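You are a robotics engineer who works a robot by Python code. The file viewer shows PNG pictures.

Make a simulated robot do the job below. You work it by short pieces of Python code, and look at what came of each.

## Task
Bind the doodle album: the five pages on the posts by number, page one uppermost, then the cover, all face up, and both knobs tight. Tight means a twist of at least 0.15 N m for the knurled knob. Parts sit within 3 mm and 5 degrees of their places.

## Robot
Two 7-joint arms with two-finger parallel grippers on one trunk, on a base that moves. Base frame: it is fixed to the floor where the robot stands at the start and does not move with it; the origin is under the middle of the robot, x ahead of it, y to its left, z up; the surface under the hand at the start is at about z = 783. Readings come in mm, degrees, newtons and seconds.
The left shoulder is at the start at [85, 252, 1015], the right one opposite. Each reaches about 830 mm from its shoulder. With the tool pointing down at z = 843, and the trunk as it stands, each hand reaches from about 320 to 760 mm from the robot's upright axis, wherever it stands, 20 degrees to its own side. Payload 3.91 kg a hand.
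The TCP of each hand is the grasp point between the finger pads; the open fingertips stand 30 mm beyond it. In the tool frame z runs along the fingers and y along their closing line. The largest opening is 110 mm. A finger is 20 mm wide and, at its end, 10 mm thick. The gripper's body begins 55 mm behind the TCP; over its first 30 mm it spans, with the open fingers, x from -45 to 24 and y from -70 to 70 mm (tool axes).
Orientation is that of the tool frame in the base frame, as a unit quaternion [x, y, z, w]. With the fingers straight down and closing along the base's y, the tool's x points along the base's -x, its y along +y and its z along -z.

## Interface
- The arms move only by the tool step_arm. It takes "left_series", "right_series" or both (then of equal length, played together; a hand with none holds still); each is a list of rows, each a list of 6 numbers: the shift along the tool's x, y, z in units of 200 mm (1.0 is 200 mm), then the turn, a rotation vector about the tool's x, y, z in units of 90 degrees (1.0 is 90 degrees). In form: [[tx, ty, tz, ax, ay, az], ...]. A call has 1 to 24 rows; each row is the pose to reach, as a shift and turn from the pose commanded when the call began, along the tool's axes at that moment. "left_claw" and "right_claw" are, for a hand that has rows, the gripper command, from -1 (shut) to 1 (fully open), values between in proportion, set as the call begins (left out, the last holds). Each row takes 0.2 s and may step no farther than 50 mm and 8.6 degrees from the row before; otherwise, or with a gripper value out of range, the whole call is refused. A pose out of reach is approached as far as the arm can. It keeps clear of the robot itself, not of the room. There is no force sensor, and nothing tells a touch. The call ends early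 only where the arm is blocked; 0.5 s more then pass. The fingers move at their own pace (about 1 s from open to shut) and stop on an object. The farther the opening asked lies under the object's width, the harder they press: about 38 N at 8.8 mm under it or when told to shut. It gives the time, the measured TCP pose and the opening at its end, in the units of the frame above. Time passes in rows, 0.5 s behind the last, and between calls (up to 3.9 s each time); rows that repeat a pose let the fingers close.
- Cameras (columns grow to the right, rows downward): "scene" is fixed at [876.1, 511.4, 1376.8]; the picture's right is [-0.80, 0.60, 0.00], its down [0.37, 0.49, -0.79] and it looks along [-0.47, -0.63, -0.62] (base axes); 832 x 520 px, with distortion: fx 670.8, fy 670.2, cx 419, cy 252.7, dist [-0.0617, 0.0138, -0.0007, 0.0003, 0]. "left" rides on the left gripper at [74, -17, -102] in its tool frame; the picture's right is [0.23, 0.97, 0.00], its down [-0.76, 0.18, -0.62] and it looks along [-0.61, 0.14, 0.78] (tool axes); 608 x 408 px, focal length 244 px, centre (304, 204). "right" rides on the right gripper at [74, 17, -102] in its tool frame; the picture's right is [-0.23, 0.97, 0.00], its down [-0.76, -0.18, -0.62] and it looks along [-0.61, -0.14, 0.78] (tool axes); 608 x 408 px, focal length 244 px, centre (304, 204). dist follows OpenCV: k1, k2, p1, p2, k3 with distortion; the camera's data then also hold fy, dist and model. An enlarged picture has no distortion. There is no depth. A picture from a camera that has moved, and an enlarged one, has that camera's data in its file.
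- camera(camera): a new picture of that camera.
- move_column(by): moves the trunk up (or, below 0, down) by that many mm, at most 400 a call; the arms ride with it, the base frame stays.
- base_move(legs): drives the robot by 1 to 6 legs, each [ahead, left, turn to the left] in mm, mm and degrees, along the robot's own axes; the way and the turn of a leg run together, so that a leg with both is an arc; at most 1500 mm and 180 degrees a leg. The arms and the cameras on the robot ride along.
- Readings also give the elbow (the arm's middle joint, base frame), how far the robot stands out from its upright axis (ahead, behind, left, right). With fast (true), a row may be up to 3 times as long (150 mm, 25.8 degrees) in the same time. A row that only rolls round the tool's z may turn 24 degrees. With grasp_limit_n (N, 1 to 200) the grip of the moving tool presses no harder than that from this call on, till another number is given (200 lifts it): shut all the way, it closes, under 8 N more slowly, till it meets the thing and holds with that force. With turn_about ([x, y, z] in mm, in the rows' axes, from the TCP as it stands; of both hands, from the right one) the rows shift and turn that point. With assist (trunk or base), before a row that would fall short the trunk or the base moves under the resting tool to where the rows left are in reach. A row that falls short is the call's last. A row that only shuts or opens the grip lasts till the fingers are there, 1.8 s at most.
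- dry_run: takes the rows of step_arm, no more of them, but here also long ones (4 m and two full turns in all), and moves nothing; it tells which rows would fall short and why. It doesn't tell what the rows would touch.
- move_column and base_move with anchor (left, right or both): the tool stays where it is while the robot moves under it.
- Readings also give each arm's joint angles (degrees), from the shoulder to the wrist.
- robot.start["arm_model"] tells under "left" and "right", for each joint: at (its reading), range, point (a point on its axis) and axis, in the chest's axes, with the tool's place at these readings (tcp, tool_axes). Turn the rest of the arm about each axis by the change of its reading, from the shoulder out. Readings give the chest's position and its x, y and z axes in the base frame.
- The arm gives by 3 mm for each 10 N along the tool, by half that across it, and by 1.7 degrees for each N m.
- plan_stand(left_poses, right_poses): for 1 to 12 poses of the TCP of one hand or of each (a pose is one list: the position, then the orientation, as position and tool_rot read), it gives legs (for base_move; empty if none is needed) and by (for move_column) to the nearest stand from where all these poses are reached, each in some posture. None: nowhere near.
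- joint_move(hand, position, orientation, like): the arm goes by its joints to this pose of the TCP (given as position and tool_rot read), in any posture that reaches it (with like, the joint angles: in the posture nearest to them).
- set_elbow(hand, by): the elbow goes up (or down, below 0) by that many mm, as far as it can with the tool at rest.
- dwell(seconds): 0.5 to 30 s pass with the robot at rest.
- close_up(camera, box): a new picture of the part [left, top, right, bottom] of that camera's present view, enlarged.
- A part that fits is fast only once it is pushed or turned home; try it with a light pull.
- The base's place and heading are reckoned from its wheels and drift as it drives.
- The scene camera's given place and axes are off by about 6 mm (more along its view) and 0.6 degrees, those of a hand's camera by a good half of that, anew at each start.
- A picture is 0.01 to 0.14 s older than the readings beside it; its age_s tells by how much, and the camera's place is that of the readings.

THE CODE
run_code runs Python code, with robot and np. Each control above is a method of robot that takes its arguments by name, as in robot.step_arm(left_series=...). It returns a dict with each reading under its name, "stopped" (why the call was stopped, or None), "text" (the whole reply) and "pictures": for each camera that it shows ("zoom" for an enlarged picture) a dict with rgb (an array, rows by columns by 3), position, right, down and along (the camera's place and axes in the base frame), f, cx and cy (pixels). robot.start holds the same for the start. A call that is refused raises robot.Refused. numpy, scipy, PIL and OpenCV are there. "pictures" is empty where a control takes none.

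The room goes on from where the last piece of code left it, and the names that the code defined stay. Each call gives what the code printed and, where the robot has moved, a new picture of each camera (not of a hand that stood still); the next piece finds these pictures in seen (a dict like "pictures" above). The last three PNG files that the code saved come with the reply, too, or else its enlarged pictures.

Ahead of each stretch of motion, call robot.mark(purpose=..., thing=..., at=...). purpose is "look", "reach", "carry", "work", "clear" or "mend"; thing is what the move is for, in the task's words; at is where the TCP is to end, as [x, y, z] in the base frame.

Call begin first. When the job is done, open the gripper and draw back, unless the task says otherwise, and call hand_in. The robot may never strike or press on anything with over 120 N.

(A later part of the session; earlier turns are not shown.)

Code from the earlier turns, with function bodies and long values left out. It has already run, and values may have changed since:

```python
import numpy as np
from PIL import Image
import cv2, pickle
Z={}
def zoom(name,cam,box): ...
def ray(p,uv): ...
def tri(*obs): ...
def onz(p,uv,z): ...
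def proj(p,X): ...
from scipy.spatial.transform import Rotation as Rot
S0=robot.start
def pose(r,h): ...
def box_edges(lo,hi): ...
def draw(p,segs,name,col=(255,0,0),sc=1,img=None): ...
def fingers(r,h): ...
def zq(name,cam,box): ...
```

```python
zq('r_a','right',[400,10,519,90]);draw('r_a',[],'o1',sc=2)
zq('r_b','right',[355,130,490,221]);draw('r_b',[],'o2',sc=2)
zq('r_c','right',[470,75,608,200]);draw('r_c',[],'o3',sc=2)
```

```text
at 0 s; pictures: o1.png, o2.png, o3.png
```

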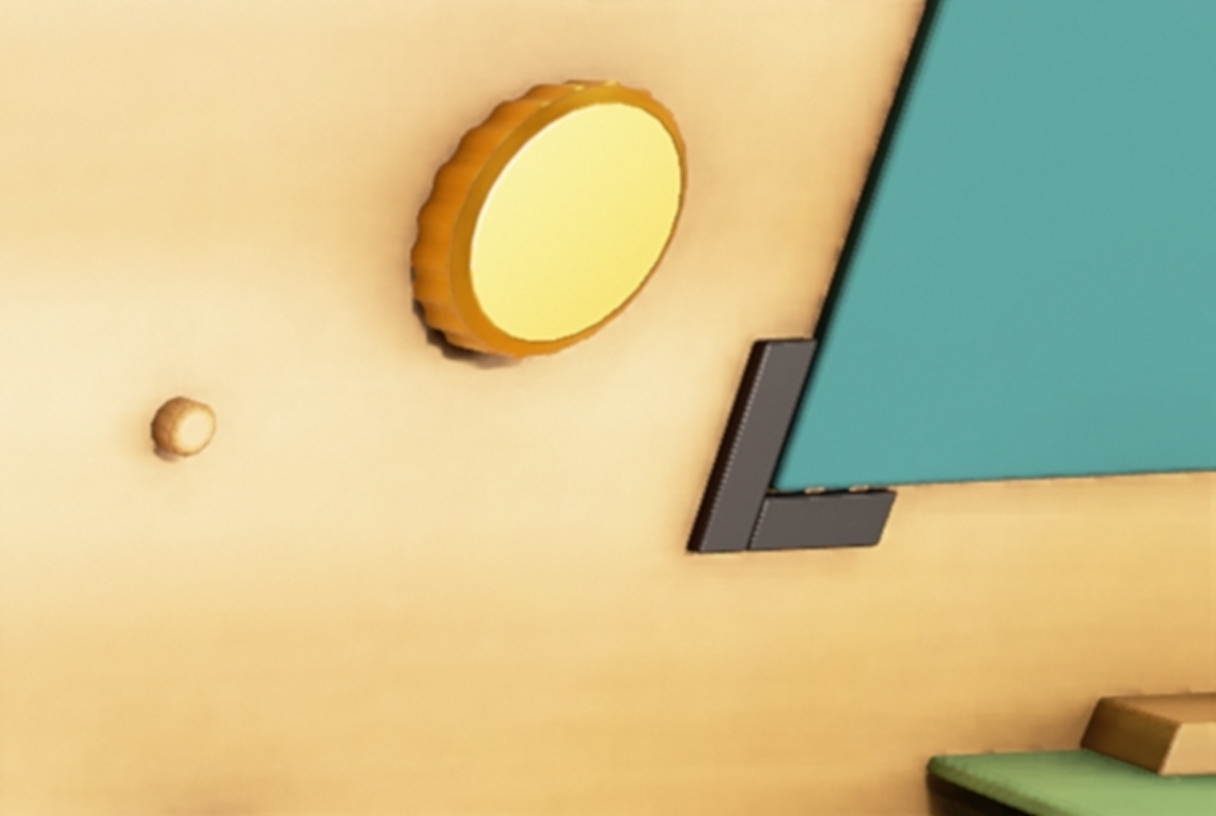

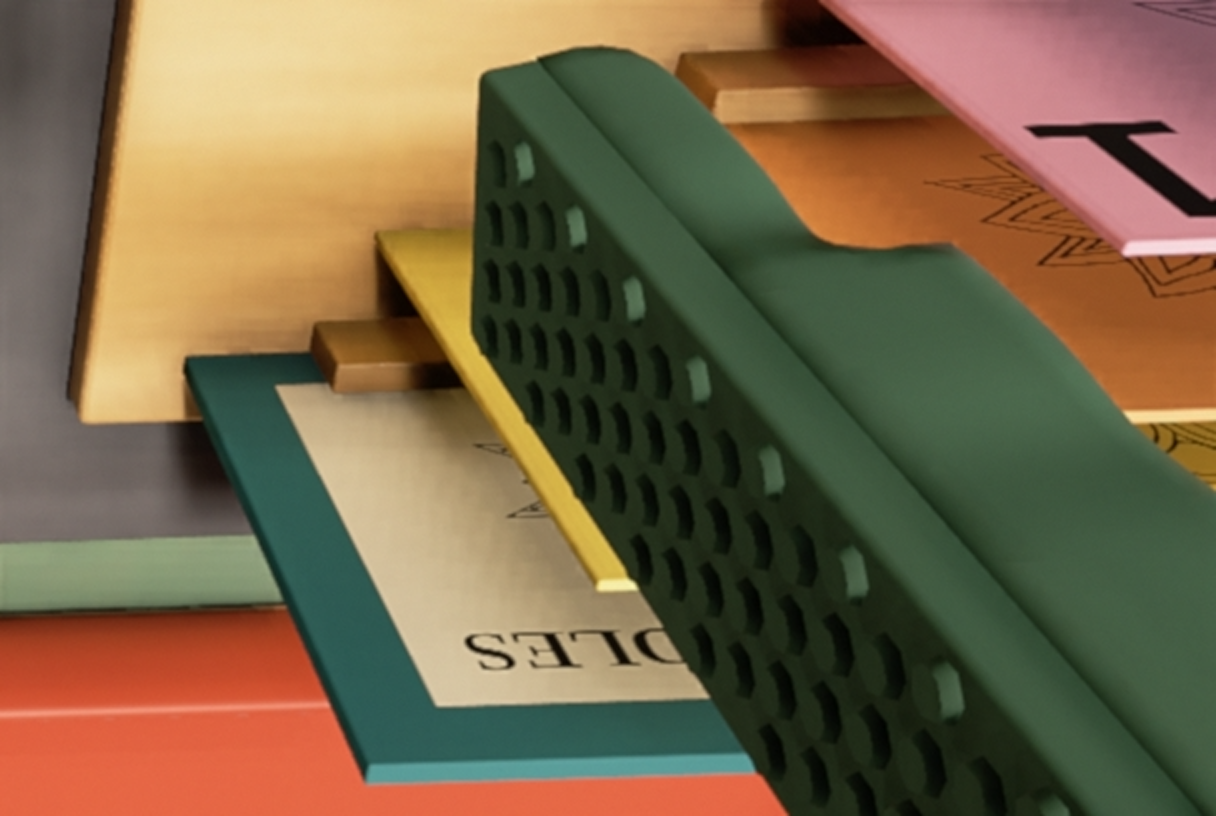

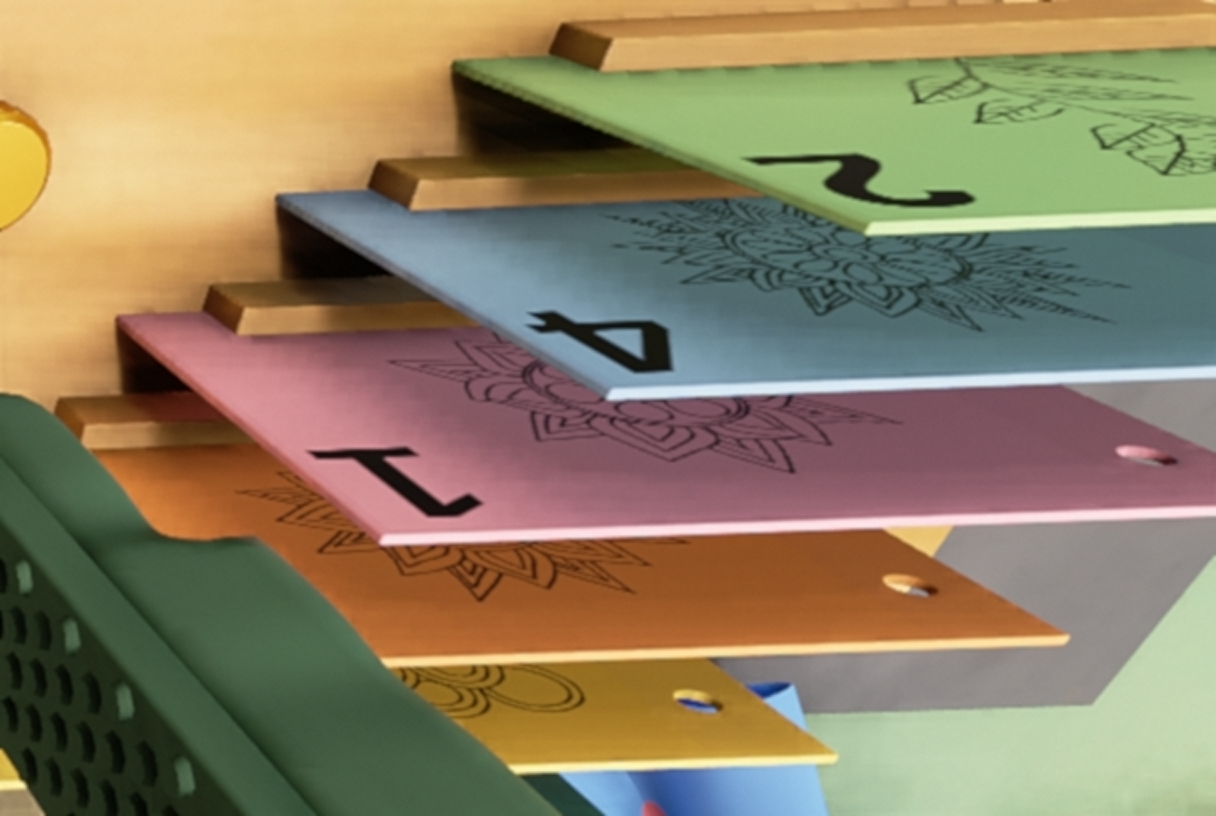

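```python
from scipy.optimize import least_squares
Z['L0']=S0['pictures']['left'];Z['R0']=S0['pictures']['right'];Z['S0']=S0['pictures']['scene']
META={}
for k in Z:
    c={'s':'scene','l':'left','r':'right'}[k[0].lower()]
    META[k]=(c,None if c=='scene' else pose(S0,c))
OBS=[]
def ob(img,sc,sig=1.0,**pts):
    for k,v in pts.items(): OBS.append((img,k,np.array(v,float)/sc,sig))
ob('s_b',1.5,1.0,postN=(689,131),postF=(239,315),aNP=(895,273),aFP=(124,602),bNP=(965,295),bFP=(102,666))
ob('s_b',1.5,3,brdNP=(1148,467))
ob('s_a',1.5,1.2,pegA=(482,310),pegB=(32,455),k1=(255,545),aNM=(938,568),bNM=(956,526))
ob('s_a',1.5,3,brdNM=(648,79))
ob('s_c',1.5,1.5,matFM=(74,391),matNM=(1147,87),brdFM=(268,571))
ob('s_rack1',1,1.2,t5=(99,62),t4=(258,146),t3=(408,185),t2=(562,226),t1=(720,267),k2=(697,369))
ob('s_knobs',1,1.2,t0=(386,240))
ob('s_rack2',1,1.2,T3=(549,196),T4=(422,157),T2=(680,236),T1=(814,277),T5=(295,106))
ob('s_holes',1,1.2,T0=(597,204),B0=(594,489),hu0=(568,218),hl0=(567,398))
ob('l_a',2,1.2,pegA=(467,629),aNM=(1050,607),bNM=(1016,542))
ob('l_a',2,3,brdNM=(170,112))
ob('l_b',2,1.0,postN=(693,341),postF=(530,668),aNP=(855,175),aFP=(572,722),bNP=(910,153),bFP=(590,759))
ob('l_b',2,3,brdNP=(1109,178))
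ob('l_page',1,1.5,t0=(143,243),t1=(66,268),b0=(208,96),b1=(141,116),b2=(78,137))
ob('l_page',1,2.5,hu0=(483,311),hl0=(488,215),B0=(512,198))
ob('L0',1,1.2,matNM=(73,12),matFM=(90,201))
ob('r_a',2,1.0,k1=(577,222),pegB=(193,427),aFM=(777,488))
ob('r_knobs',1,1.0,k2=(203,331))
ob('r_b',2,1.2,brdFM=(81,423),t5=(366,775),t4=(598,585),t2=(1124,248),b5=(186,364),b4=(377,236))
ob('r_c',2,1.0,t0=(867,228),t1=(607,394),t2=(381,540),T3=(1069,639),T4=(836,758),b0=(454,66),b1=(277,199),b2=(118,319))
ob('r_f',2,1.5,matFM=(497,436))
FIX=[] # image, world point, uv, sigma(px)
def fx(img,sc,h,r,pt,uv,sig):
    t,R=pose(r,h);FIX.append((img,t+R@np.array(pt,float),np.array(uv,float)/sc,sig))
fx('s_fr',1.5,'right',S0,(-10,-55,30),(376,424),5);fx('s_fr',1.5,'right',S0,(10,-55,30),(503,387),5);fx('s_fr',1.5,'right',S0,(-10,55,30),(763,733),6)
fx('s_fl',1.5,'left',S0,(-10,-55,30),(135,270),6);fx('s_fl',1.5,'left',S0,(10,-55,30),(254,222),6);fx('s_fl',1.5,'left',S0,(-10,55,30),(966,680),6)
for pt,uv in (((10,55,30),(934,226)),((-10,55,30),(931,337)),((10,-55,30),(213,376)),((-10,-55,30),(259,468))): fx('r_f',2,'right',S0,pt,uv,2)
for pt,uv in (((10,-55,30),(303,215)),((-10,-55,30),(301,322)),((10,55,30),(962,358)),((-10,55,30),(914,444))): fx('l_f',2,'left',S0,pt,uv,2)
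CAL={'scene':np.zeros(6),'left':np.zeros(6),'right':np.zeros(6)}
def corr(p,c,cal=None):
    x=(cal or CAL)[c];q=dict(p)
    B=np.stack([p['right'],p['down'],p['along']],1).astype(float)
    U,_,Vt=np.linalg.svd(B);B=U@Vt
    q['position']=p['position']+B@x[:3]
    B2=B@Rot.from_rotvec(np.radians(x[3:])).as_matrix()
    q['right'],q['down'],q['along']=B2.T
    return q
def C(name): return corr(Z[name],META[name][0])
PT={}
def init_pts():
    for k in sorted({o[1] for o in OBS}):
        if k in PT: continue
        o=[(C(i),uv) for i,kk,uv,s in OBS if kk==k]
        if len({tuple(np.round(p['position'])) for p,_ in o})>1: PT[k]=tri(*o)[0]
        else: PT[k]=onz(*o[0],{'T':905,'t':905,'b':797,'a':801}.get(k[0],800))
def struct(P,yaw):
    n=np.array([np.cos(yaw),np.sin(yaw),0]);u=np.array([-n[1],n[0],0]);r=[]
    def same(keys,ax,s):
        v=np.array([P[k]@ax for k in keys if k in P]);r.extend((v-v.mean())/s)
    z=np.array([0,0,1.])
    same(['aNP','aFP','aNM','aFM'],z,.1);same(['bNP','bFP','bNM'],z,.1);same(['postN','postF'],z,.1);same(['k1','k2'],z,.2);same(['pegA','pegB'],z,.2)
    same(['brdNP','brdNM','brdFM','b0','b1','b2','b4','b5','B0'],z,.5);same(['matFM','matNM'],z,.2)
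    same(['t0','t1','t2','t3','t4','T0','T1','T2','T3','T4'],z,.2);same(['t5','T5'],z,.2)
    same(['aNP','aNM'],n,.2);same(['aFP','aFM'],n,.2);same(['aNP','aFP'],u,.2);same(['aNM','aFM'],u,.2);same(['postN','postF'],u,.2)
    same(['bNP','bNM'],n,.1);same(['bNP','bFP'],u,.1)
    for i in range(6):
        same([f't{i}',f'T{i}'],n,.4)
        if f'b{i}' in P: same([f't{i}',f'b{i}'],u,.3);same([f't{i}',f'b{i}'],n,1.5)
    same(['T0','B0'],u,.3);same(['hu0','hl0'],u,.3)
    r.append((P['matFM'][2]-784.5)/2.5)
    return r
def BA(verbose=True):
    global YAW
    init_pts();keys=sorted(PT)
    def unpack(x): return {c:x[6*i:6*i+6] for i,c in enumerate(('scene','left','right'))},x[18],{k:x[19+3*i:22+3*i] for i,k in enumerate(keys)}
    def res(x,lab=False):
        cal,yaw,P=unpack(x);cams={i:corr(Z[i],META[i][0],cal) for i in {o[0] for o in OBS}|{o[0] for o in FIX}};r=[];L=[]
        for i,k,uv,s in OBS: e=(proj(cams[i],P[k])-uv);r.extend(e/s);L.append((i,k,np.round(e,1),s))
        for i,X,uv,s in FIX: e=(proj(cams[i],X)-uv);r.extend(e/s);L.append((i,'fix',np.round(e,1),s))
        if lab: return L
        r.extend(cal['scene']/np.array([5,5,8,.6,.6,.6]))
        for c in('left','right'): r.extend(cal[c]/np.array([3.5,3.5,4.5,.4,.4,.4]))
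        r.extend(struct(P,yaw));return np.array(r)
    x0=np.concatenate([CAL['scene'],CAL['left'],CAL['right'],[globals().get('YAW',-.188)]]+[PT[k] for k in keys])
    s=least_squares(res,x0,loss='soft_l1',f_scale=2,x_scale='jac')
    cal,YAW,P=unpack(s.x);CAL.update(cal);PT.update(P)
    print('cost',s.cost,'yaw',np.degrees(YAW));[print(c,np.round(v,2)) for c,v in CAL.items()]
    for i,k,e,sg in res(s.x,True):
        if np.abs(e).max()>1.8*sg: print('  big',i,k,e)
    cov=np.linalg.inv(s.jac.T@s.jac);sd=np.sqrt(np.diag(cov))
    n=np.array([np.cos(YAW),np.sin(YAW),0]);u=np.array([-n[1],n[0],0])
    if verbose:
        for i,k in enumerate(keys): print(k,np.round(PT[k],1),'n,u',round(PT[k]@n,1),round(PT[k]@u,1),'sd',np.round(sd[19+3*i:22+3*i],1))
BA()
```

```text
cost 24.724966169449267 yaw -10.974850192501895
scene [-2.11  1.46 -2.9  -0.28  0.41 -0.01]
left [-1.9   1.26  1.75  0.05 -0.08  0.01]
right [-6.61 -3.08 -1.5   0.23 -0.12  0.05]
  big L0 matFM [ 2.4 -0.8]
B0 [658.3 228.7 794.9] n,u 602.7 349.8 sd [0.9 0.7 1. ]
T0 [658.4 228.6 899. ] n,u 602.9 349.8 sd [0.9 0.7 0.7]
T1 [678.1 198.1 899. ] n,u 627.9 323.6 sd [0.9 0.7 0.7]
T2 [697.4 168.  899. ] n,u 652.7 297.7 sd [0.9 0.7 0.7]
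T3 [716.9 137.8 899.1] n,u 677.6 271.8 sd [0.8 0.8 0.7]
T4 [736.4 107.3 899.1] n,u 702.5 245.6 sd [0.8 0.7 0.7]
T5 [757.4  81.2 909. ] n,u 728.0 223.9 sd [0.8 0.9 0.7]
aFM [590.3  47.9 798.4] n,u 570.4 159.4 sd [0.7 0.5 0.8]
aFP [621.5 209.1 798.4] n,u 570.4 323.6 sd [0.8 0.6 0.8]
aNM [478.3  69.7 798.4] n,u 456.3 159.5 sd [0.6 0.5 0.8]
aNP [509.6 230.7 798.4] n,u 456.3 323.5 sd [0.8 0.6 0.8]
b0 [628.9  75.1 795.2] n,u 603.1 193.5 sd [0.8 0.6 1. ]
b1 [648.3  44.6 795.2] n,u 627.9 167.2 sd [0.8 0.6 1. ]
b2 [667.7  14.6 795.2] n,u 652.7 141.5 sd [0.8 0.6 1. ]
b4 [707.  -45.8 795.1] n,u 702.8 89.6 sd [0.9 0.7 1. ]
b5 [725.7 -79.9 795.1] n,u 727.6 59.7 sd [1.  0.7 1. ]
bFP [629.1 214.2 797.8] n,u 576.8 330.0 sd [0.9 0.6 0.8]
bNM [470.7  64.6 797.8] n,u 449.8 153.1 sd [0.6 0.6 0.8]
bNP [504.4 238.3 797.8] n,u 449.8 330.0 sd [0.8 0.6 0.8]
brdFM [734.6 -99.4 794.8] n,u 740.1 42.3 sd [0.8 0.8 0.9]
brdNM [442.4 -42.1 794.9] n,u 442.3 42.9 sd [0.8 0.9 1. ]
brdNP [503.  270.  794.9] n,u 442.4 360.8 sd [1.  0.8 1. ]
hl0 [656.4 215.9 813.3] n,u 603.3 336.9 sd [1.  0.8 1.2]
hu0 [656.2 216.  879. ] n,u 603.1 336.9 sd [1.  0.8 1. ]
k1 [555.7  16.5 806.6] n,u 542.4 122.0 sd [0.6 0.5 0.8]
k2 [625.7 -18.7 806.6] n,u 617.8 100.7 sd [0.6 0.6 0.8]
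matFM [ 747.7 -219.4  782.5] n,u 775.8 -73.1 sd [1.  1.4 1.3]
matNM [ 395.7 -150.2  782.5] n,u 417.1 -72.1 sd [1.2 1.5 1.3]
pegA [498.8  -8.4 801.1] n,u 491.3 86.7 sd [0.6 0.6 0.8]
pegB [567.4 -21.9 801. ] n,u 561.2 86.5 sd [0.6 0.5 0.8]
postF [594.9 197.7 822.3] n,u 546.3 307.3 sd [0.8 0.6 0.7]
postN [530.2 210.2 822.3] n,u 480.4 307.3 sd [0.7 0.6 0.7]
t0 [628.6  75.  899. ] n,u 602.9 193.3 sd [0.6 0.5 0.6]
t1 [648.2  44.6 899. ] n,u 627.8 167.2 sd [0.6 0.5 0.6]
t2 [667.7  14.4 899. ] n,u 652.8 141.3 sd [0.6 0.5 0.6]
t3 [687.2 -16.  899. ] n,u 677.7 115.1 sd [0.7 0.7 0.7]
t4 [706.9 -46.  899.1] n,u 702.7 89.4 sd [0.6 0.6 0.6]
t5 [725.9 -80.1 909. ] n,u 727.9 59.5 sd [0.7 0.6 0.7]
at 0 s; pictures: none, as the robot has not moved
```

```python
nv=np.array([np.cos(YAW),np.sin(YAW),0]);uv_=np.array([-nv[1],nv[0],0]);zv=np.array([0,0,1.])
def W(n,u,z): return n*nv+u*uv_+z*zv
def NU(X): X=np.asarray(X);return np.round(np.array([X@nv,X@uv_,X[2]]),2)
LAST={'r':S0}
def zq(name,cam,box):
    r=robot.close_up(camera=cam,box=[int(round(b)) for b in box]);Z[name]=r['pictures']['zoom']
    META[name]=(cam,None);return Z[name]
def draw(p,segs,name,col=(255,0,0),sc=1,img=None):
    if isinstance(p,str):p=C(p)
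    im=cv2.resize(p['rgb'],None,fx=sc,fy=sc,interpolation=cv2.INTER_CUBIC).copy() if img is None else img
    for a,b in segs:
        if (np.array(a)-p['position'])@p['along']<5 or (np.array(b)-p['position'])@p['along']<5: continue
        A=proj(p,a)*sc-.5;B=proj(p,b)*sc-.5
        if np.abs(A).max()>1e5 or np.abs(B).max()>1e5: continue
        cv2.line(im,tuple(np.round(A*16).astype(int)),tuple(np.round(B*16).astype(int)),col,1,cv2.LINE_AA,4)
    if name: Image.fromarray(im).save(name+'.png')
    return im
def circ(c,a,b,r,N=32,dash=False):
    P=[c+r*(a*np.cos(t)+b*np.sin(t)) for t in np.linspace(0,2*np.pi,N+1)]
    s=list(zip(P[:-1],P[1:]));return s[::2] if dash else s
def crop(p,segs,X,half,sc):
    if isinstance(p,str):p=C(p)
    im=draw(p,segs,None,sc=sc);c=proj(p,X)*sc
    return cv2.getRectSubPix(im,(int(2*half*sc),int(2*half*sc)),(float(round(c[0])),float(round(c[1]))))
zq('l_h','left',[245,190,346,258]);zq('s_h','scene',[350,400,489,487])
sg=[]
for z in(813.5,879.3):
    sg+=circ(W(602,336.9,z),uv_,zv,4,dash=True)
a=[crop('l_h',sg,W(602,336.9,z),30,6) for z in(813.5,879.3)]
sg=[]
for z in(813.5,879.3):
    sg+=circ(W(604,336.9,z),uv_,zv,4,dash=True)
a+=[crop('s_h',sg,W(604,336.9,z),30,6) for z in(813.5,879.3)]
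sg=circ(PT['postF'],nv,uv_,2,dash=True)+circ(PT['postF']-3*zv,nv,uv_,3,dash=True)+circ(PT['postF']-12*zv,nv,uv_,3,dash=True)
a+=[crop('s_h',sg,PT['postF']-4*zv,45,4)]
sg=box_edges([602,300,880],[604,349.8,899]);sg=[(W(*p),W(*q)) for p,q in sg]
a+=[crop('s_h',sg,PT['T0'],30,6)]
Image.fromarray(np.vstack([np.hstack(a[:3]),np.hstack(a[3:])])).save('o1.png')
sg=[]
for k in('k1','k2'): sg+=circ(PT[k],nv,uv_,9.5,dash=True)+circ(PT[k]-1.5*zv,nv,uv_,11,dash=True)+circ(PT[k]-11.7*zv,nv,uv_,11,dash=True)
draw('s_knobs',sg,'o2',sc=1.5)
sg=box_edges([726,59.5,795],[730,223.7,909])+box_edges([701.7,89.4,795],[703.7,245.6,899]);sg=[(W(*p),W(*q)) for p,q in sg]
zq('s_cv','scene',[200,355,339,442]);draw('s_cv',sg,'o3',sc=1.5)
```

```text
at 0 s; pictures: o1.png, o2.png, o3.png
```

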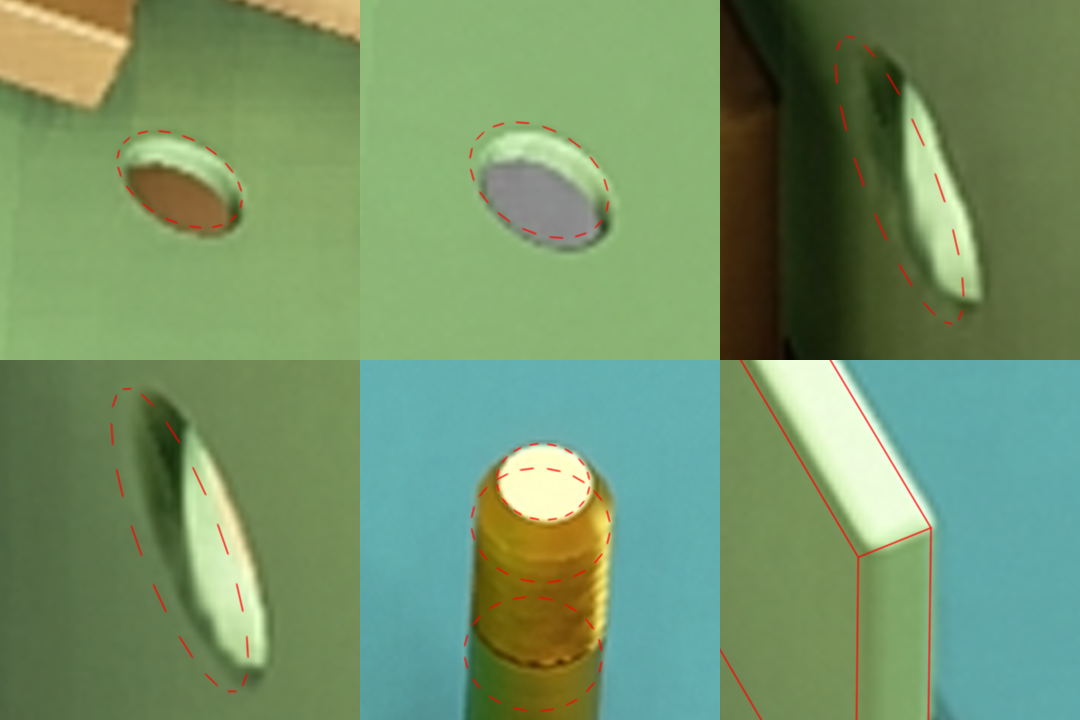

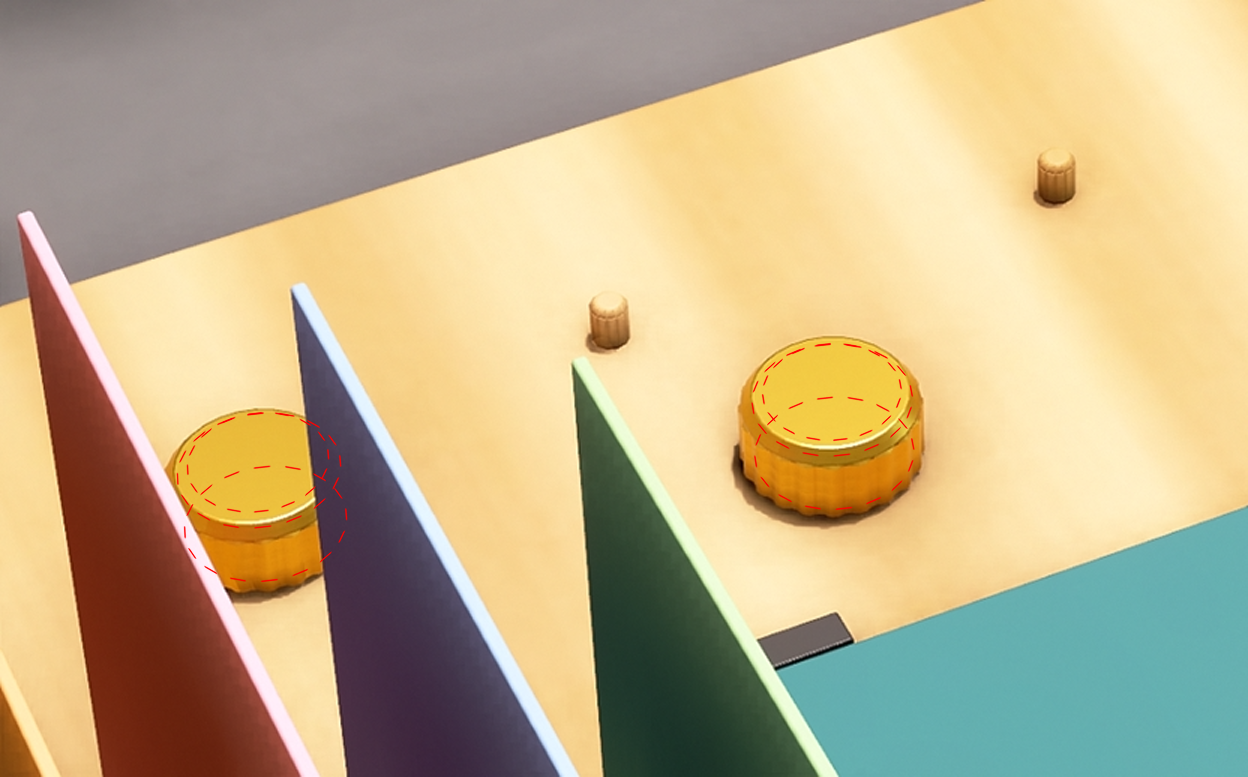

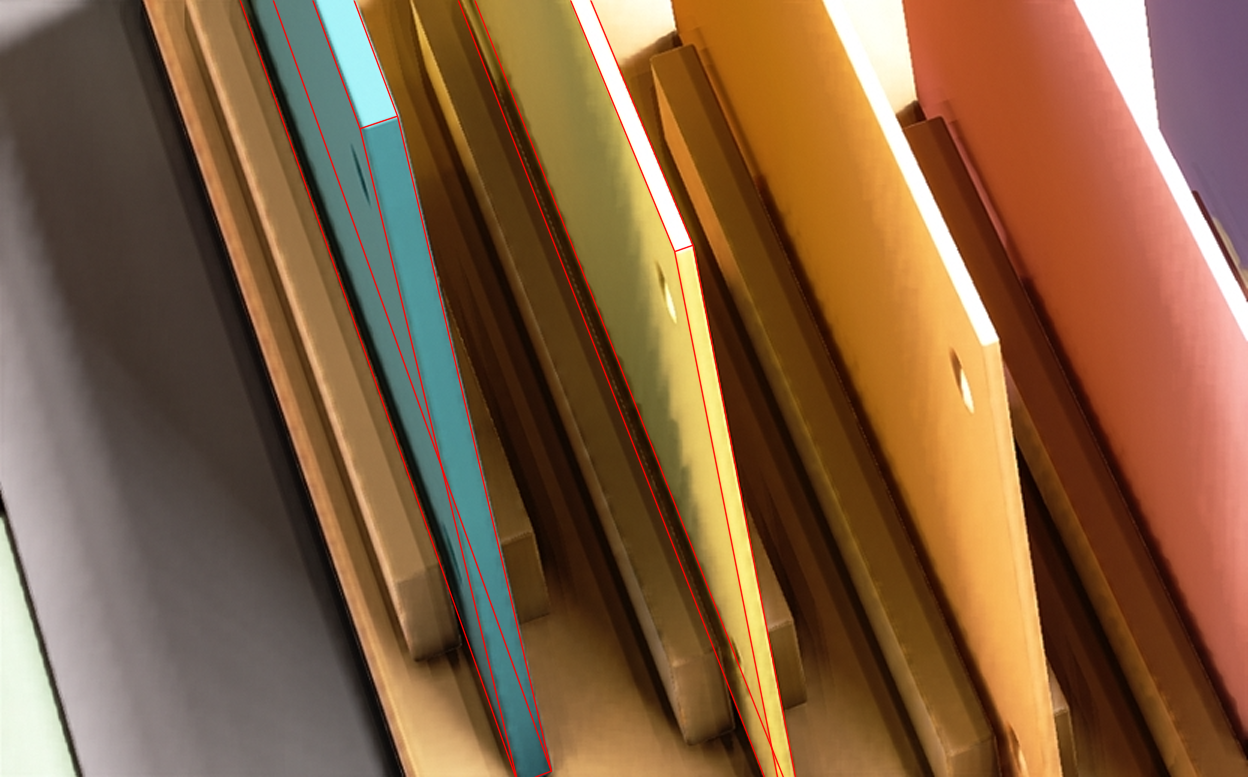

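```python
AM=S0['arm_model']
def fk(h,q,r=None,full=False):
    r=r or LAST['r'];m=AM[h];R=np.eye(3);t=np.zeros(3);pts=[]
    for a,p,d in zip(m['axis'],m['point'],np.radians(np.array(q)-m['at'])):
        a=np.array(a)/np.linalg.norm(a);p=np.array(p);pts.append(R@p+t)
        Ri=Rot.from_rotvec(a*d).as_matrix();t=R@(p-Ri@p)+t;R=R@Ri
    Cx=np.array(r['chest axes']).T;c=np.array(r['chest position'])
    T=Cx@(R@m['tcp']+t)+c;RR=Cx@R@np.array(m['tool_axes']).T
    return (T,RR,[Cx@p+c for p in pts]) if full else (T,RR)
print(fk('right',S0['right_joint angles'],full=True))
def ik(h,T,R,q0,w=0.02):
    lo,hi=np.array(AM[h]['range']).T
    def f(q):
        t,Rr=fk(h,q);return np.r_[t-T,3*np.degrees(Rot.from_matrix(R.T@Rr).as_rotvec()),w*(q-q0)]
    s=least_squares(f,np.clip(q0,lo+.1,hi-.1),bounds=(lo,hi));return s.x,np.linalg.norm(s.fun[:6])
Rg=np.stack([zv,nv,uv_],1)
def Rflat(th,yaw=0):
    th=np.radians(th);z=uv_*np.cos(th)-zv*np.sin(th);R=np.stack([nv,np.cross(z,nv),z],1)
    return Rot.from_rotvec(zv*np.radians(yaw)).as_matrix()@R
def slerp(Ra,Rb,s): return Ra@Rot.from_rotvec(s*Rot.from_matrix(Ra.T@Rb).as_rotvec()).as_matrix()
t0,R0=pose(S0,'right');q=np.array(S0['right_joint angles'])
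def follow(h,q,a,b,N=10):
    for s in np.linspace(0,1,N+1)[1:]:
        q,e=ik(h,a[0]+(b[0]-a[0])*s,slerp(a[1],b[1],s),q)
        if e>1 or s==1: print(round(s,1),np.round(q),round(e,1),'elbow',np.round(fk(h,q,full=True)[2][3]))
    return q
A=(W(702.7,81,868),Rg);B=(W(534,159,848),Rflat(13))
q1=follow('right',q,(t0,R0),A);q2=follow('right',q1,A,B);q3=follow('right',q2,B,(W(728,51,873),Rg));q4=follow('right',q3,(W(728,51,873),Rg),(W(603,185,868),Rg))
def rows_from(cur,poses):
    t,R=cur;return [list(np.r_[R.T@(T-t)/200,Rot.from_matrix(R.T@Q).as_rotvec()/(np.pi/2)]) for T,Q in poses]
d=robot.dry_run(right_series=rows_from((t0,R0),[(t0+(A[0]-t0)*.5,slerp(R0,Rg,.5)),A,(W(702.7,81,985),Rg),(W(560,140,950),slerp(Rg,B[1],.7)),B,(W(600,40,868),slerp(Rg,B[1],.5)),(W(728,20,873),Rg),(W(728,51,990),Rg)]))
print(d['text'])
sg=[(t0+R0@a,t0+R0@b) for a,b in box_edges([-24,-52,-75],[24,52,-55])+box_edges([-24,-52,-110],[24,52,-75])+box_edges([-45,-18,-100],[-24,18,-55])]
draw('s_gr',sg,'o1',sc=1.5)
```

```text
(array([ 576.38700346, -159.20217797, 1043.50914607]), array([[-9.99966900e-01, -1.09116463e-03, -5.18507670e-04],
       [-1.07614633e-03,  9.99998957e-01, -9.04220881e-04],
       [ 5.19470617e-04, -9.67555626e-04, -9.99967071e-01]]), [array([  84.7  , -182.4  , 1015.554]), array([  84.7  , -252.4  , 1015.554]), array([ 172.9576683 , -293.6       , 1037.42344899]), array([ 388.27718517, -363.8       , 1099.66373099]), array([ 464.13599205, -311.14147201, 1144.69521941]), array([ 576.48701105, -158.94942204, 1233.44924912]), array([ 576.44575437, -158.99367121, 1178.43982901])])
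1.0 [ 94.  17. -46.  51. -46.  58. -85.] 0.0 elbow [ 374. -330.  867.]
1.0 [112.  31. -94.  97. -33.  12.  19.] 0.0 elbow [ 378. -396.  945.]
1.0 [ 99.  17. -49.  41. -40.  65. -90.] 0.0 elbow [ 385. -330.  891.]
1.0 [ 91.  17. -59.  75. -48.  33. -76.] 0.0 elbow [ 362. -326.  845.]
right hand would fall short: row 5, 6 (row 5: joint 5, 7 at its end (1 is at the shoulder); short by 14.0 mm and 35.0 degrees; another posture of the arm reaches the last pose; with assist the robot looks for a place from which the rows are in reach)
at 0 s; pictures: scene, o1.png
```

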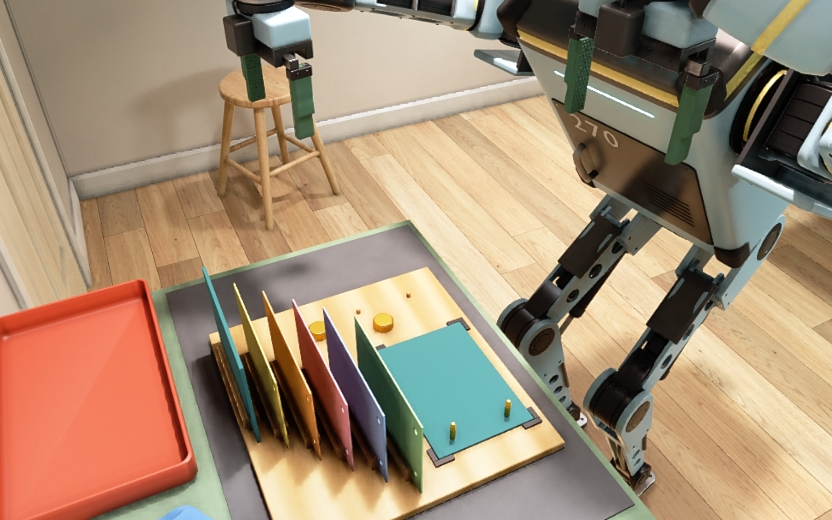

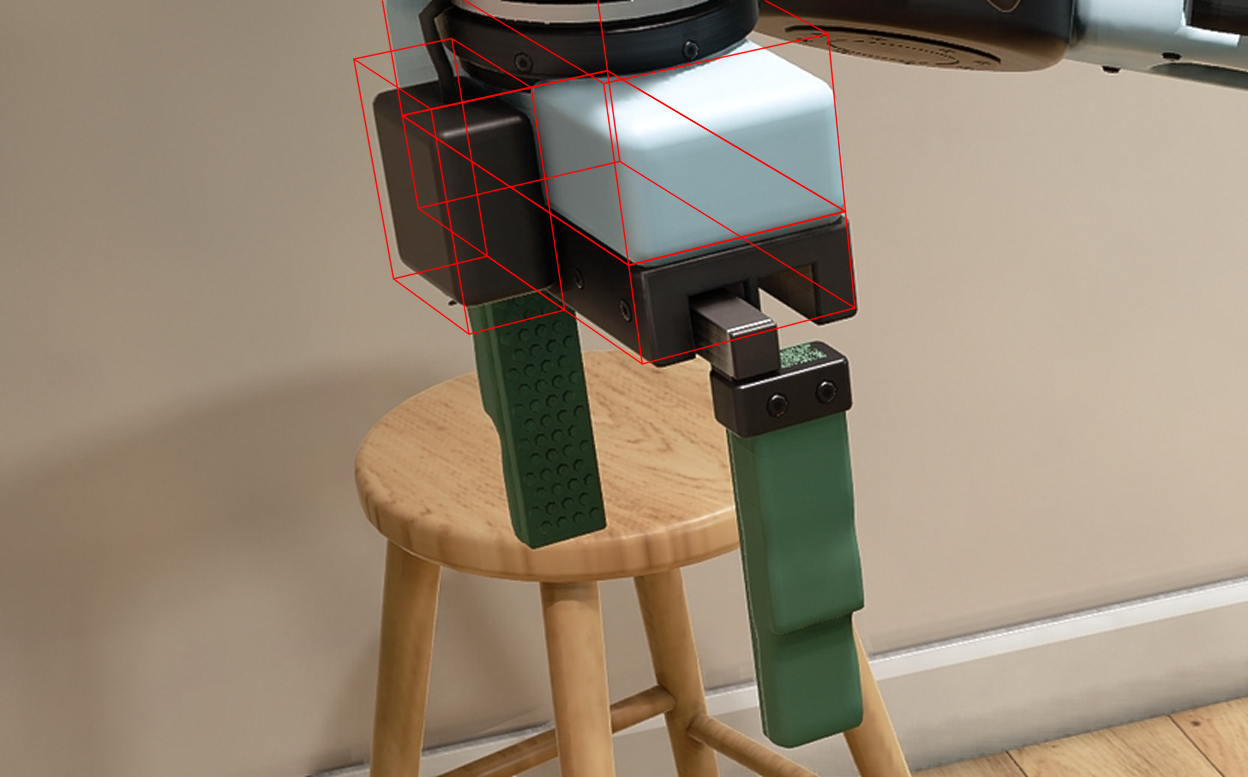

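```python
print({k:v for k,v in d.items() if k not in('text','pictures')})
def ikz(h,T,R,q0,ez):
    lo,hi=np.array(AM[h]['range']).T
    def f(q):
        t,Rr,p=fk(h,q,full=True);return np.r_[t-T,3*np.degrees(Rot.from_matrix(R.T@Rr).as_rotvec()),.2*(p[3][2]-ez),.002*(q-q0)]
    s=least_squares(f,np.clip(q0,lo+.1,hi-.1),bounds=(lo,hi));return s.x,np.linalg.norm(s.fun[:6]),fk(h,s.x,full=True)[2][3]
def Ry(a): return Rot.from_rotvec([0,np.radians(a),0]).as_matrix()
for al in(0,10,20):
    G=Ry(-al)
    print('alpha',al,np.round((Rg@G)[:,2],2))
    for nm,P,qq in(('flat',(W(536,159,848),Rflat(14)@G),q2),('cover',(W(728,51,878),Rg@G),q1),('green',(W(603,185,872),Rg@G),q1)):
        for ez in(850,900,950,1000,1050,1100):
            q,e,el=ikz('right',*P,qq,ez);qq=q;print('  ',nm,np.round(q),round(e,1),np.round(el))
    A=(W(702.7,81,872),Rg@G);B=(W(536,159,848),Rflat(14)@G)
    d=robot.dry_run(right_series=rows_from((t0,R0),[(t0+(A[0]-t0)*.5,slerp(R0,A[1],.5)),A,(W(702.7,81,985),A[1]),(W(560,140,950),slerp(A[1],B[1],.7)),B,(W(600,40,868),slerp(A[1],B[1],.5)),(W(728,20,873),A[1]),(W(728,51,990),A[1])]))
    print(d['text'])
```

```text
{'stopped': None, 'right hand would fall short': 'row 5, 6 (row 5: joint 5, 7 at its end (1 is at the shoulder); short by 14.0 mm and 35.0 degrees; another posture of the arm reaches the last pose; with assist the robot looks for a place from which the rows are in reach)'}
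alpha 0 [0.19 0.98 0.  ]
   flat [ 90.  27. -64.  97. -82.  31.  52.] 0.0 [ 347. -378.  850.]
   flat [101.  30. -79.  97. -67.  20.  45.] 0.0 [ 365. -393.  900.]
   flat [113.  30. -95.  97. -35.  12.  21.] 0.0 [ 380. -395.  950.]
   flat [ 124.   28. -110.   97.   27.   11.  -33.] 0.0 [ 391. -386. 1000.]
   flat [ 134.   24. -124.   97.   65.   20.  -63.] 0.0 [ 398. -363. 1050.]
   flat [ 144.   15. -139.   97.   83.   32.  -71.] 0.0 [ 400. -322. 1100.]
   cover [ 92.   2.   1.  42. -91.  81. -81.] 0.8 [ 379. -263.  858.]
   cover [101.  19. -56.  42. -33.  63. -91.] 0.0 [ 387. -337.  900.]
   cover [ 113.   22.  -94.   42.    7.   60. -106.] 0.0 [ 398. -350.  950.]
   cover [ 126.   17. -134.   42.   49.   66. -119.] 0.0 [ 410. -328. 1000.]
   cover [ 130.   14. -147.   44.   62.   69. -123.] 2.7 [ 412. -318. 1019.]
   cover [ 131.   15. -147.   47.   62.   67. -124.] 6.1 [ 411. -322. 1026.]
   green [ 92.  18. -61.  76. -47.  33. -76.] 0.0 [ 365. -328.  850.]
   green [103.  21. -80.  76. -14.  26. -97.] 0.0 [ 384. -347.  900.]
   green [ 114.   22.  -98.   76.   22.   27. -122.] 0.0 [ 398. -348.  950.]
   green [ 124.   19. -116.   76.   51.   34. -140.] 0.0 [ 409. -333. 1000.]
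   green [ 135.   12. -135.   76.   74.   45. -149.] 0.0 [ 414. -299. 1050.]
   green [ 140.    5. -147.   76.   86.   54. -151.] 1.2 [ 413. -268. 1078.]
right hand would fall short: row 5, 6 (row 5: joint 5, 7 at its end (1 is at the shoulder); short by 13.0 mm and 34.0 degrees; another posture of the arm reaches the last pose; with assist the robot looks for a place from which the rows are in reach)
alpha 10 [ 0.19  0.97 -0.17]
   flat [ 91.  24. -61.  89. -66.  43.  36.] 0.0 [ 354. -361.  850.]
   flat [102.  27. -78.  89. -47.  33.  26.] 0.0 [ 371. -379.  900.]
   flat [113.  28. -94.  89. -22.  27.   8.] 0.0 [ 385. -382.  950.]
   flat [ 124.   26. -110.   89.   10.   26.  -16.] 0.0 [ 396. -373. 1000.]
   flat [ 134.   21. -126.   89.   40.   31.  -38.] 0.0 [ 403. -349. 1050.]
   flat [ 144.   12. -143.   89.   65.   42.  -52.] 0.0 [ 404. -303. 1100.]
   cover [  93.    2.    1.   47. -102.   83.  -74.] 1.2 [ 382. -262.  864.]
   cover [100.  18. -47.  46. -55.  65. -79.] 0.0 [ 387. -336.  900.]
   cover [112.  23. -82.  45. -18.  57. -91.] 0.0 [ 395. -358.  950.]
   cover [ 124.   22. -116.   45.   19.   57. -106.] 0.0 [ 404. -350. 1000.]
   cover [ 134.   14. -147.   46.   52.   63. -117.] 0.8 [ 411. -320. 1040.]
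   cover [ 135.   15. -147.   49.   53.   62. -118.] 4.1 [ 410. -323. 1046.]
   green [ 91.  16. -55.  78. -72.  40. -54.] 0.0 [ 367. -321.  850.]
   green [102.  21. -73.  78. -49.  29. -65.] 0.0 [ 384. -345.  900.]
   green [113.  22. -91.  78. -18.  23. -86.] 0.0 [ 397. -352.  950.]
   green [ 124.   21. -108.   78.   21.   23. -113.] 0.0 [ 406. -344. 1000.]
   green [ 134.   16. -126.   78.   53.   30. -134.] 0.0 [ 410. -320. 1050.]
   green [ 144.    6. -146.   78.   79.   44. -144.] 0.0 [ 408. -270. 1100.]
right hand would fall short: row 5, 6 (row 5: joint 5, 7 at its end (1 is at the shoulder); short by 12.0 mm and 34.0 degrees; another posture of the arm reaches the last pose; with assist the robot looks for a place from which the rows are in reach)
alpha 20 [ 0.18  0.92 -0.34]
   flat [ 91.  19. -58.  79. -59.  57.  27.] 0.0 [ 363. -336.  850.]
   flat [102.  23. -76.  79. -39.  48.  17.] 0.0 [ 380. -357.  900.]
   flat [113.  24. -94.  79. -17.  43.   4.] 0.0 [ 394. -361.  950.]
   flat [ 124.   22. -111.   79.    7.   42.  -12.] 0.0 [ 404. -351. 1000.]
   flat [ 134.   16. -129.   79.   33.   46.  -28.] 0.0 [ 409. -324. 1050.]
   flat [ 143.    7. -147.   79.   56.   55.  -41.] 0.3 [ 408. -277. 1094.]
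   cover [  95.    1.    0.   49. -112.   87.  -69.] 2.0 [ 387. -258.  873.]
   cover [100.  15. -36.  47. -76.  71. -69.] 0.0 [ 390. -322.  900.]
   cover [111.  23. -72.  47. -41.  59. -77.] 0.0 [ 396. -355.  950.]
   cover [ 123.   23. -104.   47.   -8.   54.  -90.] 0.0 [ 402. -357. 1000.]
   cover [ 135.   17. -139.   47.   32.   57. -106.] 0.0 [ 408. -328. 1050.]
   cover [ 138.   14. -147.   49.   42.   58. -110.] 2.6 [ 408. -320. 1064.]
   green [ 91.  13. -48.  78. -90.  52. -41.] 0.0 [ 370. -303.  850.]
   green [102.  19. -67.  78. -73.  39. -44.] 0.0 [ 387. -335.  900.]
   green [113.  22. -84.  78. -53.  29. -53.] 0.0 [ 398. -347.  950.]
   green [ 123.   21. -101.   78.  -23.   22.  -72.] 0.0 [ 405. -345. 1000.]
   green [ 133.   18. -118.   78.   18.   22. -102.] 0.0 [ 408. -328. 1050.]
   green [ 143.   10. -137.   78.   55.   30. -126.] 0.0 [ 406. -291. 1100.]
every row is in reach
at 0 s; pictures: scene
```

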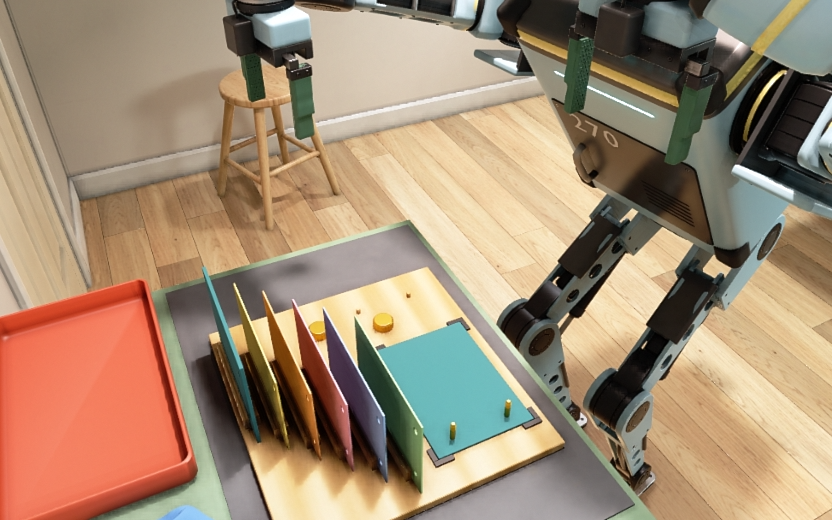

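```python
from scipy.interpolate import CubicSpline, PchipInterpolator
Bd=np.stack([nv,uv_,zv],1)
CMD={h:pose(S0,h) for h in('left','right')}
def ang(Ra,Rb): return np.degrees(np.linalg.norm(Rot.from_matrix(Ra.T@Rb).as_rotvec()))
def path(wps,v=40,w=7.8,ease=(1,1),slow=None,N=None):
    Rm=slerp(wps[0][1],wps[-1][1],.5)
    Y=np.array([np.r_[Bd.T@T,Rot.from_matrix(Rm.T@R).as_rotvec()] for T,R in wps])
    c=[max(np.linalg.norm(a[0]-b[0])/v,ang(a[1],b[1])/w,1e-3) for a,b in zip(wps,wps[1:])]
    s=np.r_[0,np.cumsum(c)];f=PchipInterpolator(s,Y)
    ss=np.linspace(0,s[-1],400);D=[(Bd@y[:3],Rm@Rot.from_rotvec(y[3:]).as_matrix()) for y in f(ss)]
    dc=np.array([max(np.linalg.norm(a[0]-b[0])/v,ang(a[1],b[1])/w) for a,b in zip(D,D[1:])])
    if slow:
        for i,k in slow.items(): dc=dc*np.where((ss[1:]>s[i])&(ss[1:]<=s[i+1]+1e-9),k,1)
    cc=np.r_[0,np.cumsum(dc)];L=cc[-1]
    n=N or max(1,int(np.ceil(L+.75*sum(ease))))
    st=np.ones(n)
    if n>=3:
        if ease[0]: st[0]=.45; st[1]=min(st[1],.85)
        if ease[1]: st[-1]=.4; st[-2]=min(st[-2],.85)
    tt=np.cumsum(st)/st.sum()*L
    return [(Bd@y[:3],Rm@Rot.from_rotvec(y[3:]).as_matrix()) for y in f(np.interp(tt,cc,ss))]
def go(h,poses,claw=None,**kw):
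    out=None
    for i in range(0,len(poses),24):
        P=poses[i:i+24];a={h+'_series':[[float(x) for x in r] for r in rows_from(CMD[h],P)]}
        if claw is not None and i==0: a[h+'_claw']=float(claw)
        out=robot.step_arm(**a,**kw);CMD[h]=P[-1];LAST['r']=out
        t,R=pose(out,h)
        print(h,len(P),'rows t',out['time'],'stopped',out['stopped'],'at',NU(t),'err',NU(t-P[-1][0]),np.round(np.degrees(Rot.from_matrix(P[-1][1].T@R).as_rotvec()),2),'open',out[h+'_opening'],'q',out[h+'_joint angles'],'elbow',out[h+'_elbow'])
        if out['stopped']: print(out['text']);raise RuntimeError('stopped')
    return out
def claw(mm): return mm/55-1
def gboxes(o,h='right'):
    b={'body':([-24,-55,-112],[24,55,-55]),'motor':([-45,-18,-100],[-24,18,-55]),'wrist':([-42,-42,-235],[42,42,-112]),
       'cam':([50,-8,-130],[96,42,-90]) if h=='right' else([50,-42,-130],[96,8,-90])}
    for s in(1,-1):
        for nm,(x,th,z0,z1) in dict(tip=(10,10,0,30),mid=(10,15,-45,0),hold=(12,16,-55,-45)).items():
            y=sorted([s*o/2,s*(o/2+th)]);b[nm+str(s)]=([-x,y[0],z0],[x,y[1],z1])
    return b
def surf(lo,hi,st=4):
    g=[np.linspace(a,b,max(2,int((b-a)/st)+1)) for a,b in zip(lo,hi)];P=[]
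    for i in range(3):
        for e in(lo[i],hi[i]):
            gg=list(g);gg[i]=[e];P.append(np.stack(np.meshgrid(*gg),-1).reshape(-1,3))
    return np.vstack(P)
SH={'green':(602.9,193.4),'blue':(627.9,167.2),'pink':(652.8,141.4),'orange':(677.7,115.4),'yellow':(702.7,89.4),'cover':(727.9,59.6)}
def dims(k): return (164,114,4) if k=='cover' else (156,104,2)
OB={'board':([442,42,783],[740,361,795]),'table':([405,-85,700],[1100,900,783]),'album':([450,153,795],[577,330,798.5]),
 'k1':([530,109.5,795],[555,134.5,806.6]),'k2':([605,88,795],[630,113,806.6]),'pegA':([488,84,795],[494,90,801]),'pegB':([558,84,795],[564,90,801]),
 'postN':([477.4,304.3,798],[483.4,310.3,822.3]),'postF':([543.3,304.3,798],[549.3,310.3,822.3]),'tray':([790,-75,783],[1100,290,815])}
for k,(n,u) in SH.items():
    L,H,T=dims(k);OB[k]=([n-T/2,u,795],[n+T/2,u+L,795+H]);OB['rail'+k]=([n-10,u+18,795],[n+10,u+L-18,807])
def clear(poses,o,held=None,skip=(),h='right',top=5):
    bx=gboxes(o,h);P={k:surf(*b) for k,b in bx.items()}
    if held is not None: P['held']=held
    res={}
    for i,(T,R) in enumerate(poses):
        for k,p in P.items():
            X=(p@R.T+T)@Bd
            for j,(lo,hi) in OB.items():
                if j in skip: continue
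                dd=np.linalg.norm(np.maximum(np.maximum(np.array(lo)-X,X-np.array(hi)),0),axis=1).min()
                if dd<res.get((k,j),(1e9,))[0]: res[(k,j)]=(round(float(dd),1),i)
    print('   clear:',sorted(res.items(),key=lambda x:x[1][0])[:top])
AL=20;RG=Rg@Ry(-AL)
def grasp(k,ov=16,zt=862):
    n,u=SH[k];return W(n,u+ov,zt)-30*RG[:,2],RG
def sheet_in_tool(k,G):
    # frame of the sheet: origin midway between the holes, x up the page, y through it, z toward the hole edge
    n,u=SH[k];L,H,T=dims(k);e=16.3 if k=='cover' else 12.4
    O=W(n,u+L-e,795+H/2);return G[1].T@(O-G[0]),G[1].T@Rg
def sheet_pts(k,S):
    L,H,T=dims(k);e=16.3 if k=='cover' else 12.4
    return surf([-H/2,-T/2,e-L],[H/2,T/2,e])@S[1].T+S[0]
PM=(PT['postN']+PT['postF'])/2
def place(S,zh,th=14,d=(0,0),yaw=0):
    R=Rflat(th,yaw)@S[1].T;O=PM+W(d[0],d[1],0);O[2]=zh
    return O-R@S[0],R
def sh(P,n=0,u=0,z=0,t=0): return P[0]+W(n,u,z)+t*P[1][:,2],P[1]
def carry_path(k,G,S,zh=828,th=14):
    Pl=place(S,zh,th);a=sh(G,z=25);b=sh(G,z=105)
    n0=SH[k][0]
    c=(G[0]+W(-.22*(n0-520),.1*(Pl[0]-G[0])@uv_,132),slerp(G[1],place(S,zh,0)[1],.25))
    dpos=Pl[0]+W(12,-8,85);dd=(dpos,slerp(G[1],place(S,zh,7)[1],.8))
    e=sh(Pl,z=22)
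    return [G,a,b,c,dd,e,Pl]
for k in SH:
    G=grasp(k,zt=872 if k=='orange' else 862);S=sheet_in_tool(k,G);print(k)
    clear([sh(G,t=-20),G],10 if k!='cover' else 12,top=6)
    p=path(carry_path(k,G,S),v=45,w=8.2);print('   rows',len(p))
    clear(p,2,sheet_pts(k,S),skip=(k,'rail'+k,'board'),top=6)
    clear([place(S,814)],40,sheet_pts(k,S),skip=(k,'postN','postF'),top=7)
```

```text
green
   clear: [(('tip1', 'green'), (4.0, 1)), (('mid1', 'blue'), (4.0, 1)), (('tip-1', 'green'), (4.0, 1)), (('body', 'pink'), (8.5, 1)), (('tip1', 'blue'), (9.0, 1)), (('mid1', 'green'), (9.6, 1))]
   rows 16
   clear: [(('held', 'postN'), (3.8, 15)), (('held', 'postF'), (3.8, 15)), (('mid1', 'blue'), (8.0, 0)), (('tip1', 'blue'), (13.0, 0)), (('body', 'pink'), (15.3, 0)), (('held', 'railblue'), (16.1, 0))]
   clear: [(('body', 'pegB'), (10.2, 0)), (('held', 'album'), (11.5, 0)), (('body', 'board'), (13.8, 0)), (('mid1', 'k1'), (14.0, 0)), (('held', 'board'), (15.0, 0)), (('tip1', 'album'), (16.4, 0)), (('body', 'k1'), (17.1, 0))]
blue
   clear: [(('mid1', 'pink'), (3.9, 1)), (('tip1', 'blue'), (4.0, 1)), (('tip-1', 'blue'), (4.0, 1)), (('body', 'orange'), (8.6, 1)), (('tip1', 'pink'), (8.9, 1)), (('mid1', 'blue'), (9.6, 1))]
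   rows 16
   clear: [(('held', 'postN'), (3.8, 15)), (('held', 'postF'), (3.8, 15)), (('mid1', 'pink'), (7.9, 0)), (('tip1', 'pink'), (12.9, 0)), (('tip-1', 'green'), (14.7, 0)), (('body', 'orange'), (15.5, 0))]
   clear: [(('body', 'pegB'), (10.2, 0)), (('held', 'album'), (11.5, 0)), (('body', 'board'), (13.8, 0)), (('mid1', 'k1'), (14.0, 0)), (('held', 'board'), (15.0, 0)), (('tip1', 'album'), (16.4, 0)), (('body', 'k1'), (17.1, 0))]
pink
   clear: [(('mid1', 'orange'), (3.9, 1)), (('tip1', 'pink'), (4.0, 1)), (('tip-1', 'pink'), (4.0, 1)), (('body', 'yellow'), (8.5, 1)), (('tip1', 'orange'), (8.9, 0)), (('mid1', 'pink'), (9.6, 1))]
   rows 16
   clear: [(('held', 'postN'), (3.8, 15)), (('held', 'postF'), (3.8, 15)), (('mid1', 'orange'), (7.9, 0)), (('tip1', 'orange'), (12.9, 0)), (('tip-1', 'blue'), (14.4, 0)), (('body', 'yellow'), (15.3, 0))]
   clear: [(('body', 'pegB'), (10.2, 0)), (('held', 'album'), (11.5, 0)), (('body', 'board'), (13.8, 0)), (('mid1', 'k1'), (14.0, 0)), (('held', 'board'), (15.0, 0)), (('tip1', 'album'), (16.4, 0)), (('body', 'k1'), (17.1, 0))]
orange
   clear: [(('tip1', 'orange'), (4.0, 1)), (('mid1', 'yellow'), (4.0, 1)), (('tip-1', 'orange'), (4.0, 0)), (('body', 'cover'), (5.2, 1)), (('tip1', 'yellow'), (9.0, 0)), (('mid1', 'orange'), (9.6, 1))]
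   rows 16
   clear: [(('held', 'postN'), (3.8, 15)), (('held', 'postF'), (3.8, 15)), (('mid1', 'yellow'), (8.0, 0)), (('body', 'cover'), (11.7, 0)), (('tip1', 'yellow'), (13.0, 0)), (('tip-1', 'pink'), (14.7, 0))]
   clear: [(('body', 'pegB'), (10.3, 0)), (('body', 'k2'), (11.3, 0)), (('held', 'album'), (11.5, 0)), (('body', 'board'), (13.8, 0)), (('mid1', 'k1'), (14.0, 0)), (('held', 'board'), (15.0, 0)), (('tip1', 'album'), (16.4, 0))]
yellow
   clear: [(('mid1', 'cover'), (3.2, 1)), (('tip1', 'yellow'), (4.0, 1)), (('tip-1', 'yellow'), (4.0, 0)), (('tip1', 'cover'), (8.2, 1)), (('mid1', 'yellow'), (9.6, 1)), (('mid-1', 'yellow'), (9.6, 1))]
   rows 16
   clear: [(('held', 'postN'), (3.8, 15)), (('held', 'postF'), (3.8, 15)), (('mid1', 'cover'), (7.2, 0)), (('tip1', 'cover'), (12.2, 0)), (('tip-1', 'orange'), (14.6, 0)), (('held', 'railorange'), (16.1, 0))]
   clear: [(('body', 'pegB'), (10.2, 0)), (('held', 'album'), (11.5, 0)), (('body', 'board'), (13.8, 0)), (('mid1', 'k1'), (14.0, 0)), (('held', 'board'), (15.0, 0)), (('tip1', 'album'), (16.4, 0)), (('body', 'k1'), (17.1, 0))]
cover
   clear: [(('tip1', 'cover'), (4.0, 1)), (('tip-1', 'cover'), (4.0, 1)), (('mid1', 'cover'), (9.6, 1)), (('mid-1', 'cover'), (9.6, 1)), (('tip-1', 'yellow'), (13.2, 1)), (('tip1', 'yellow'), (31.9, 1))]
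   rows 16
   clear: [(('held', 'postN'), (2.8, 15)), (('held', 'postF'), (2.8, 15)), (('held', 'railyellow'), (15.4, 0)), (('tip-1', 'yellow'), (16.8, 0)), (('held', 'yellow'), (19.4, 3)), (('held', 'album'), (23.6, 15))]
   clear: [(('held', 'album'), (9.6, 0)), (('body', 'pegB'), (10.2, 0)), (('held', 'board'), (13.1, 0)), (('mid1', 'k1'), (14.0, 0)), (('body', 'board'), (14.8, 0)), (('tip1', 'album'), (17.4, 0)), (('body', 'k1'), (19.3, 0))]
at 0 s; pictures: none, as the robot has not moved
```

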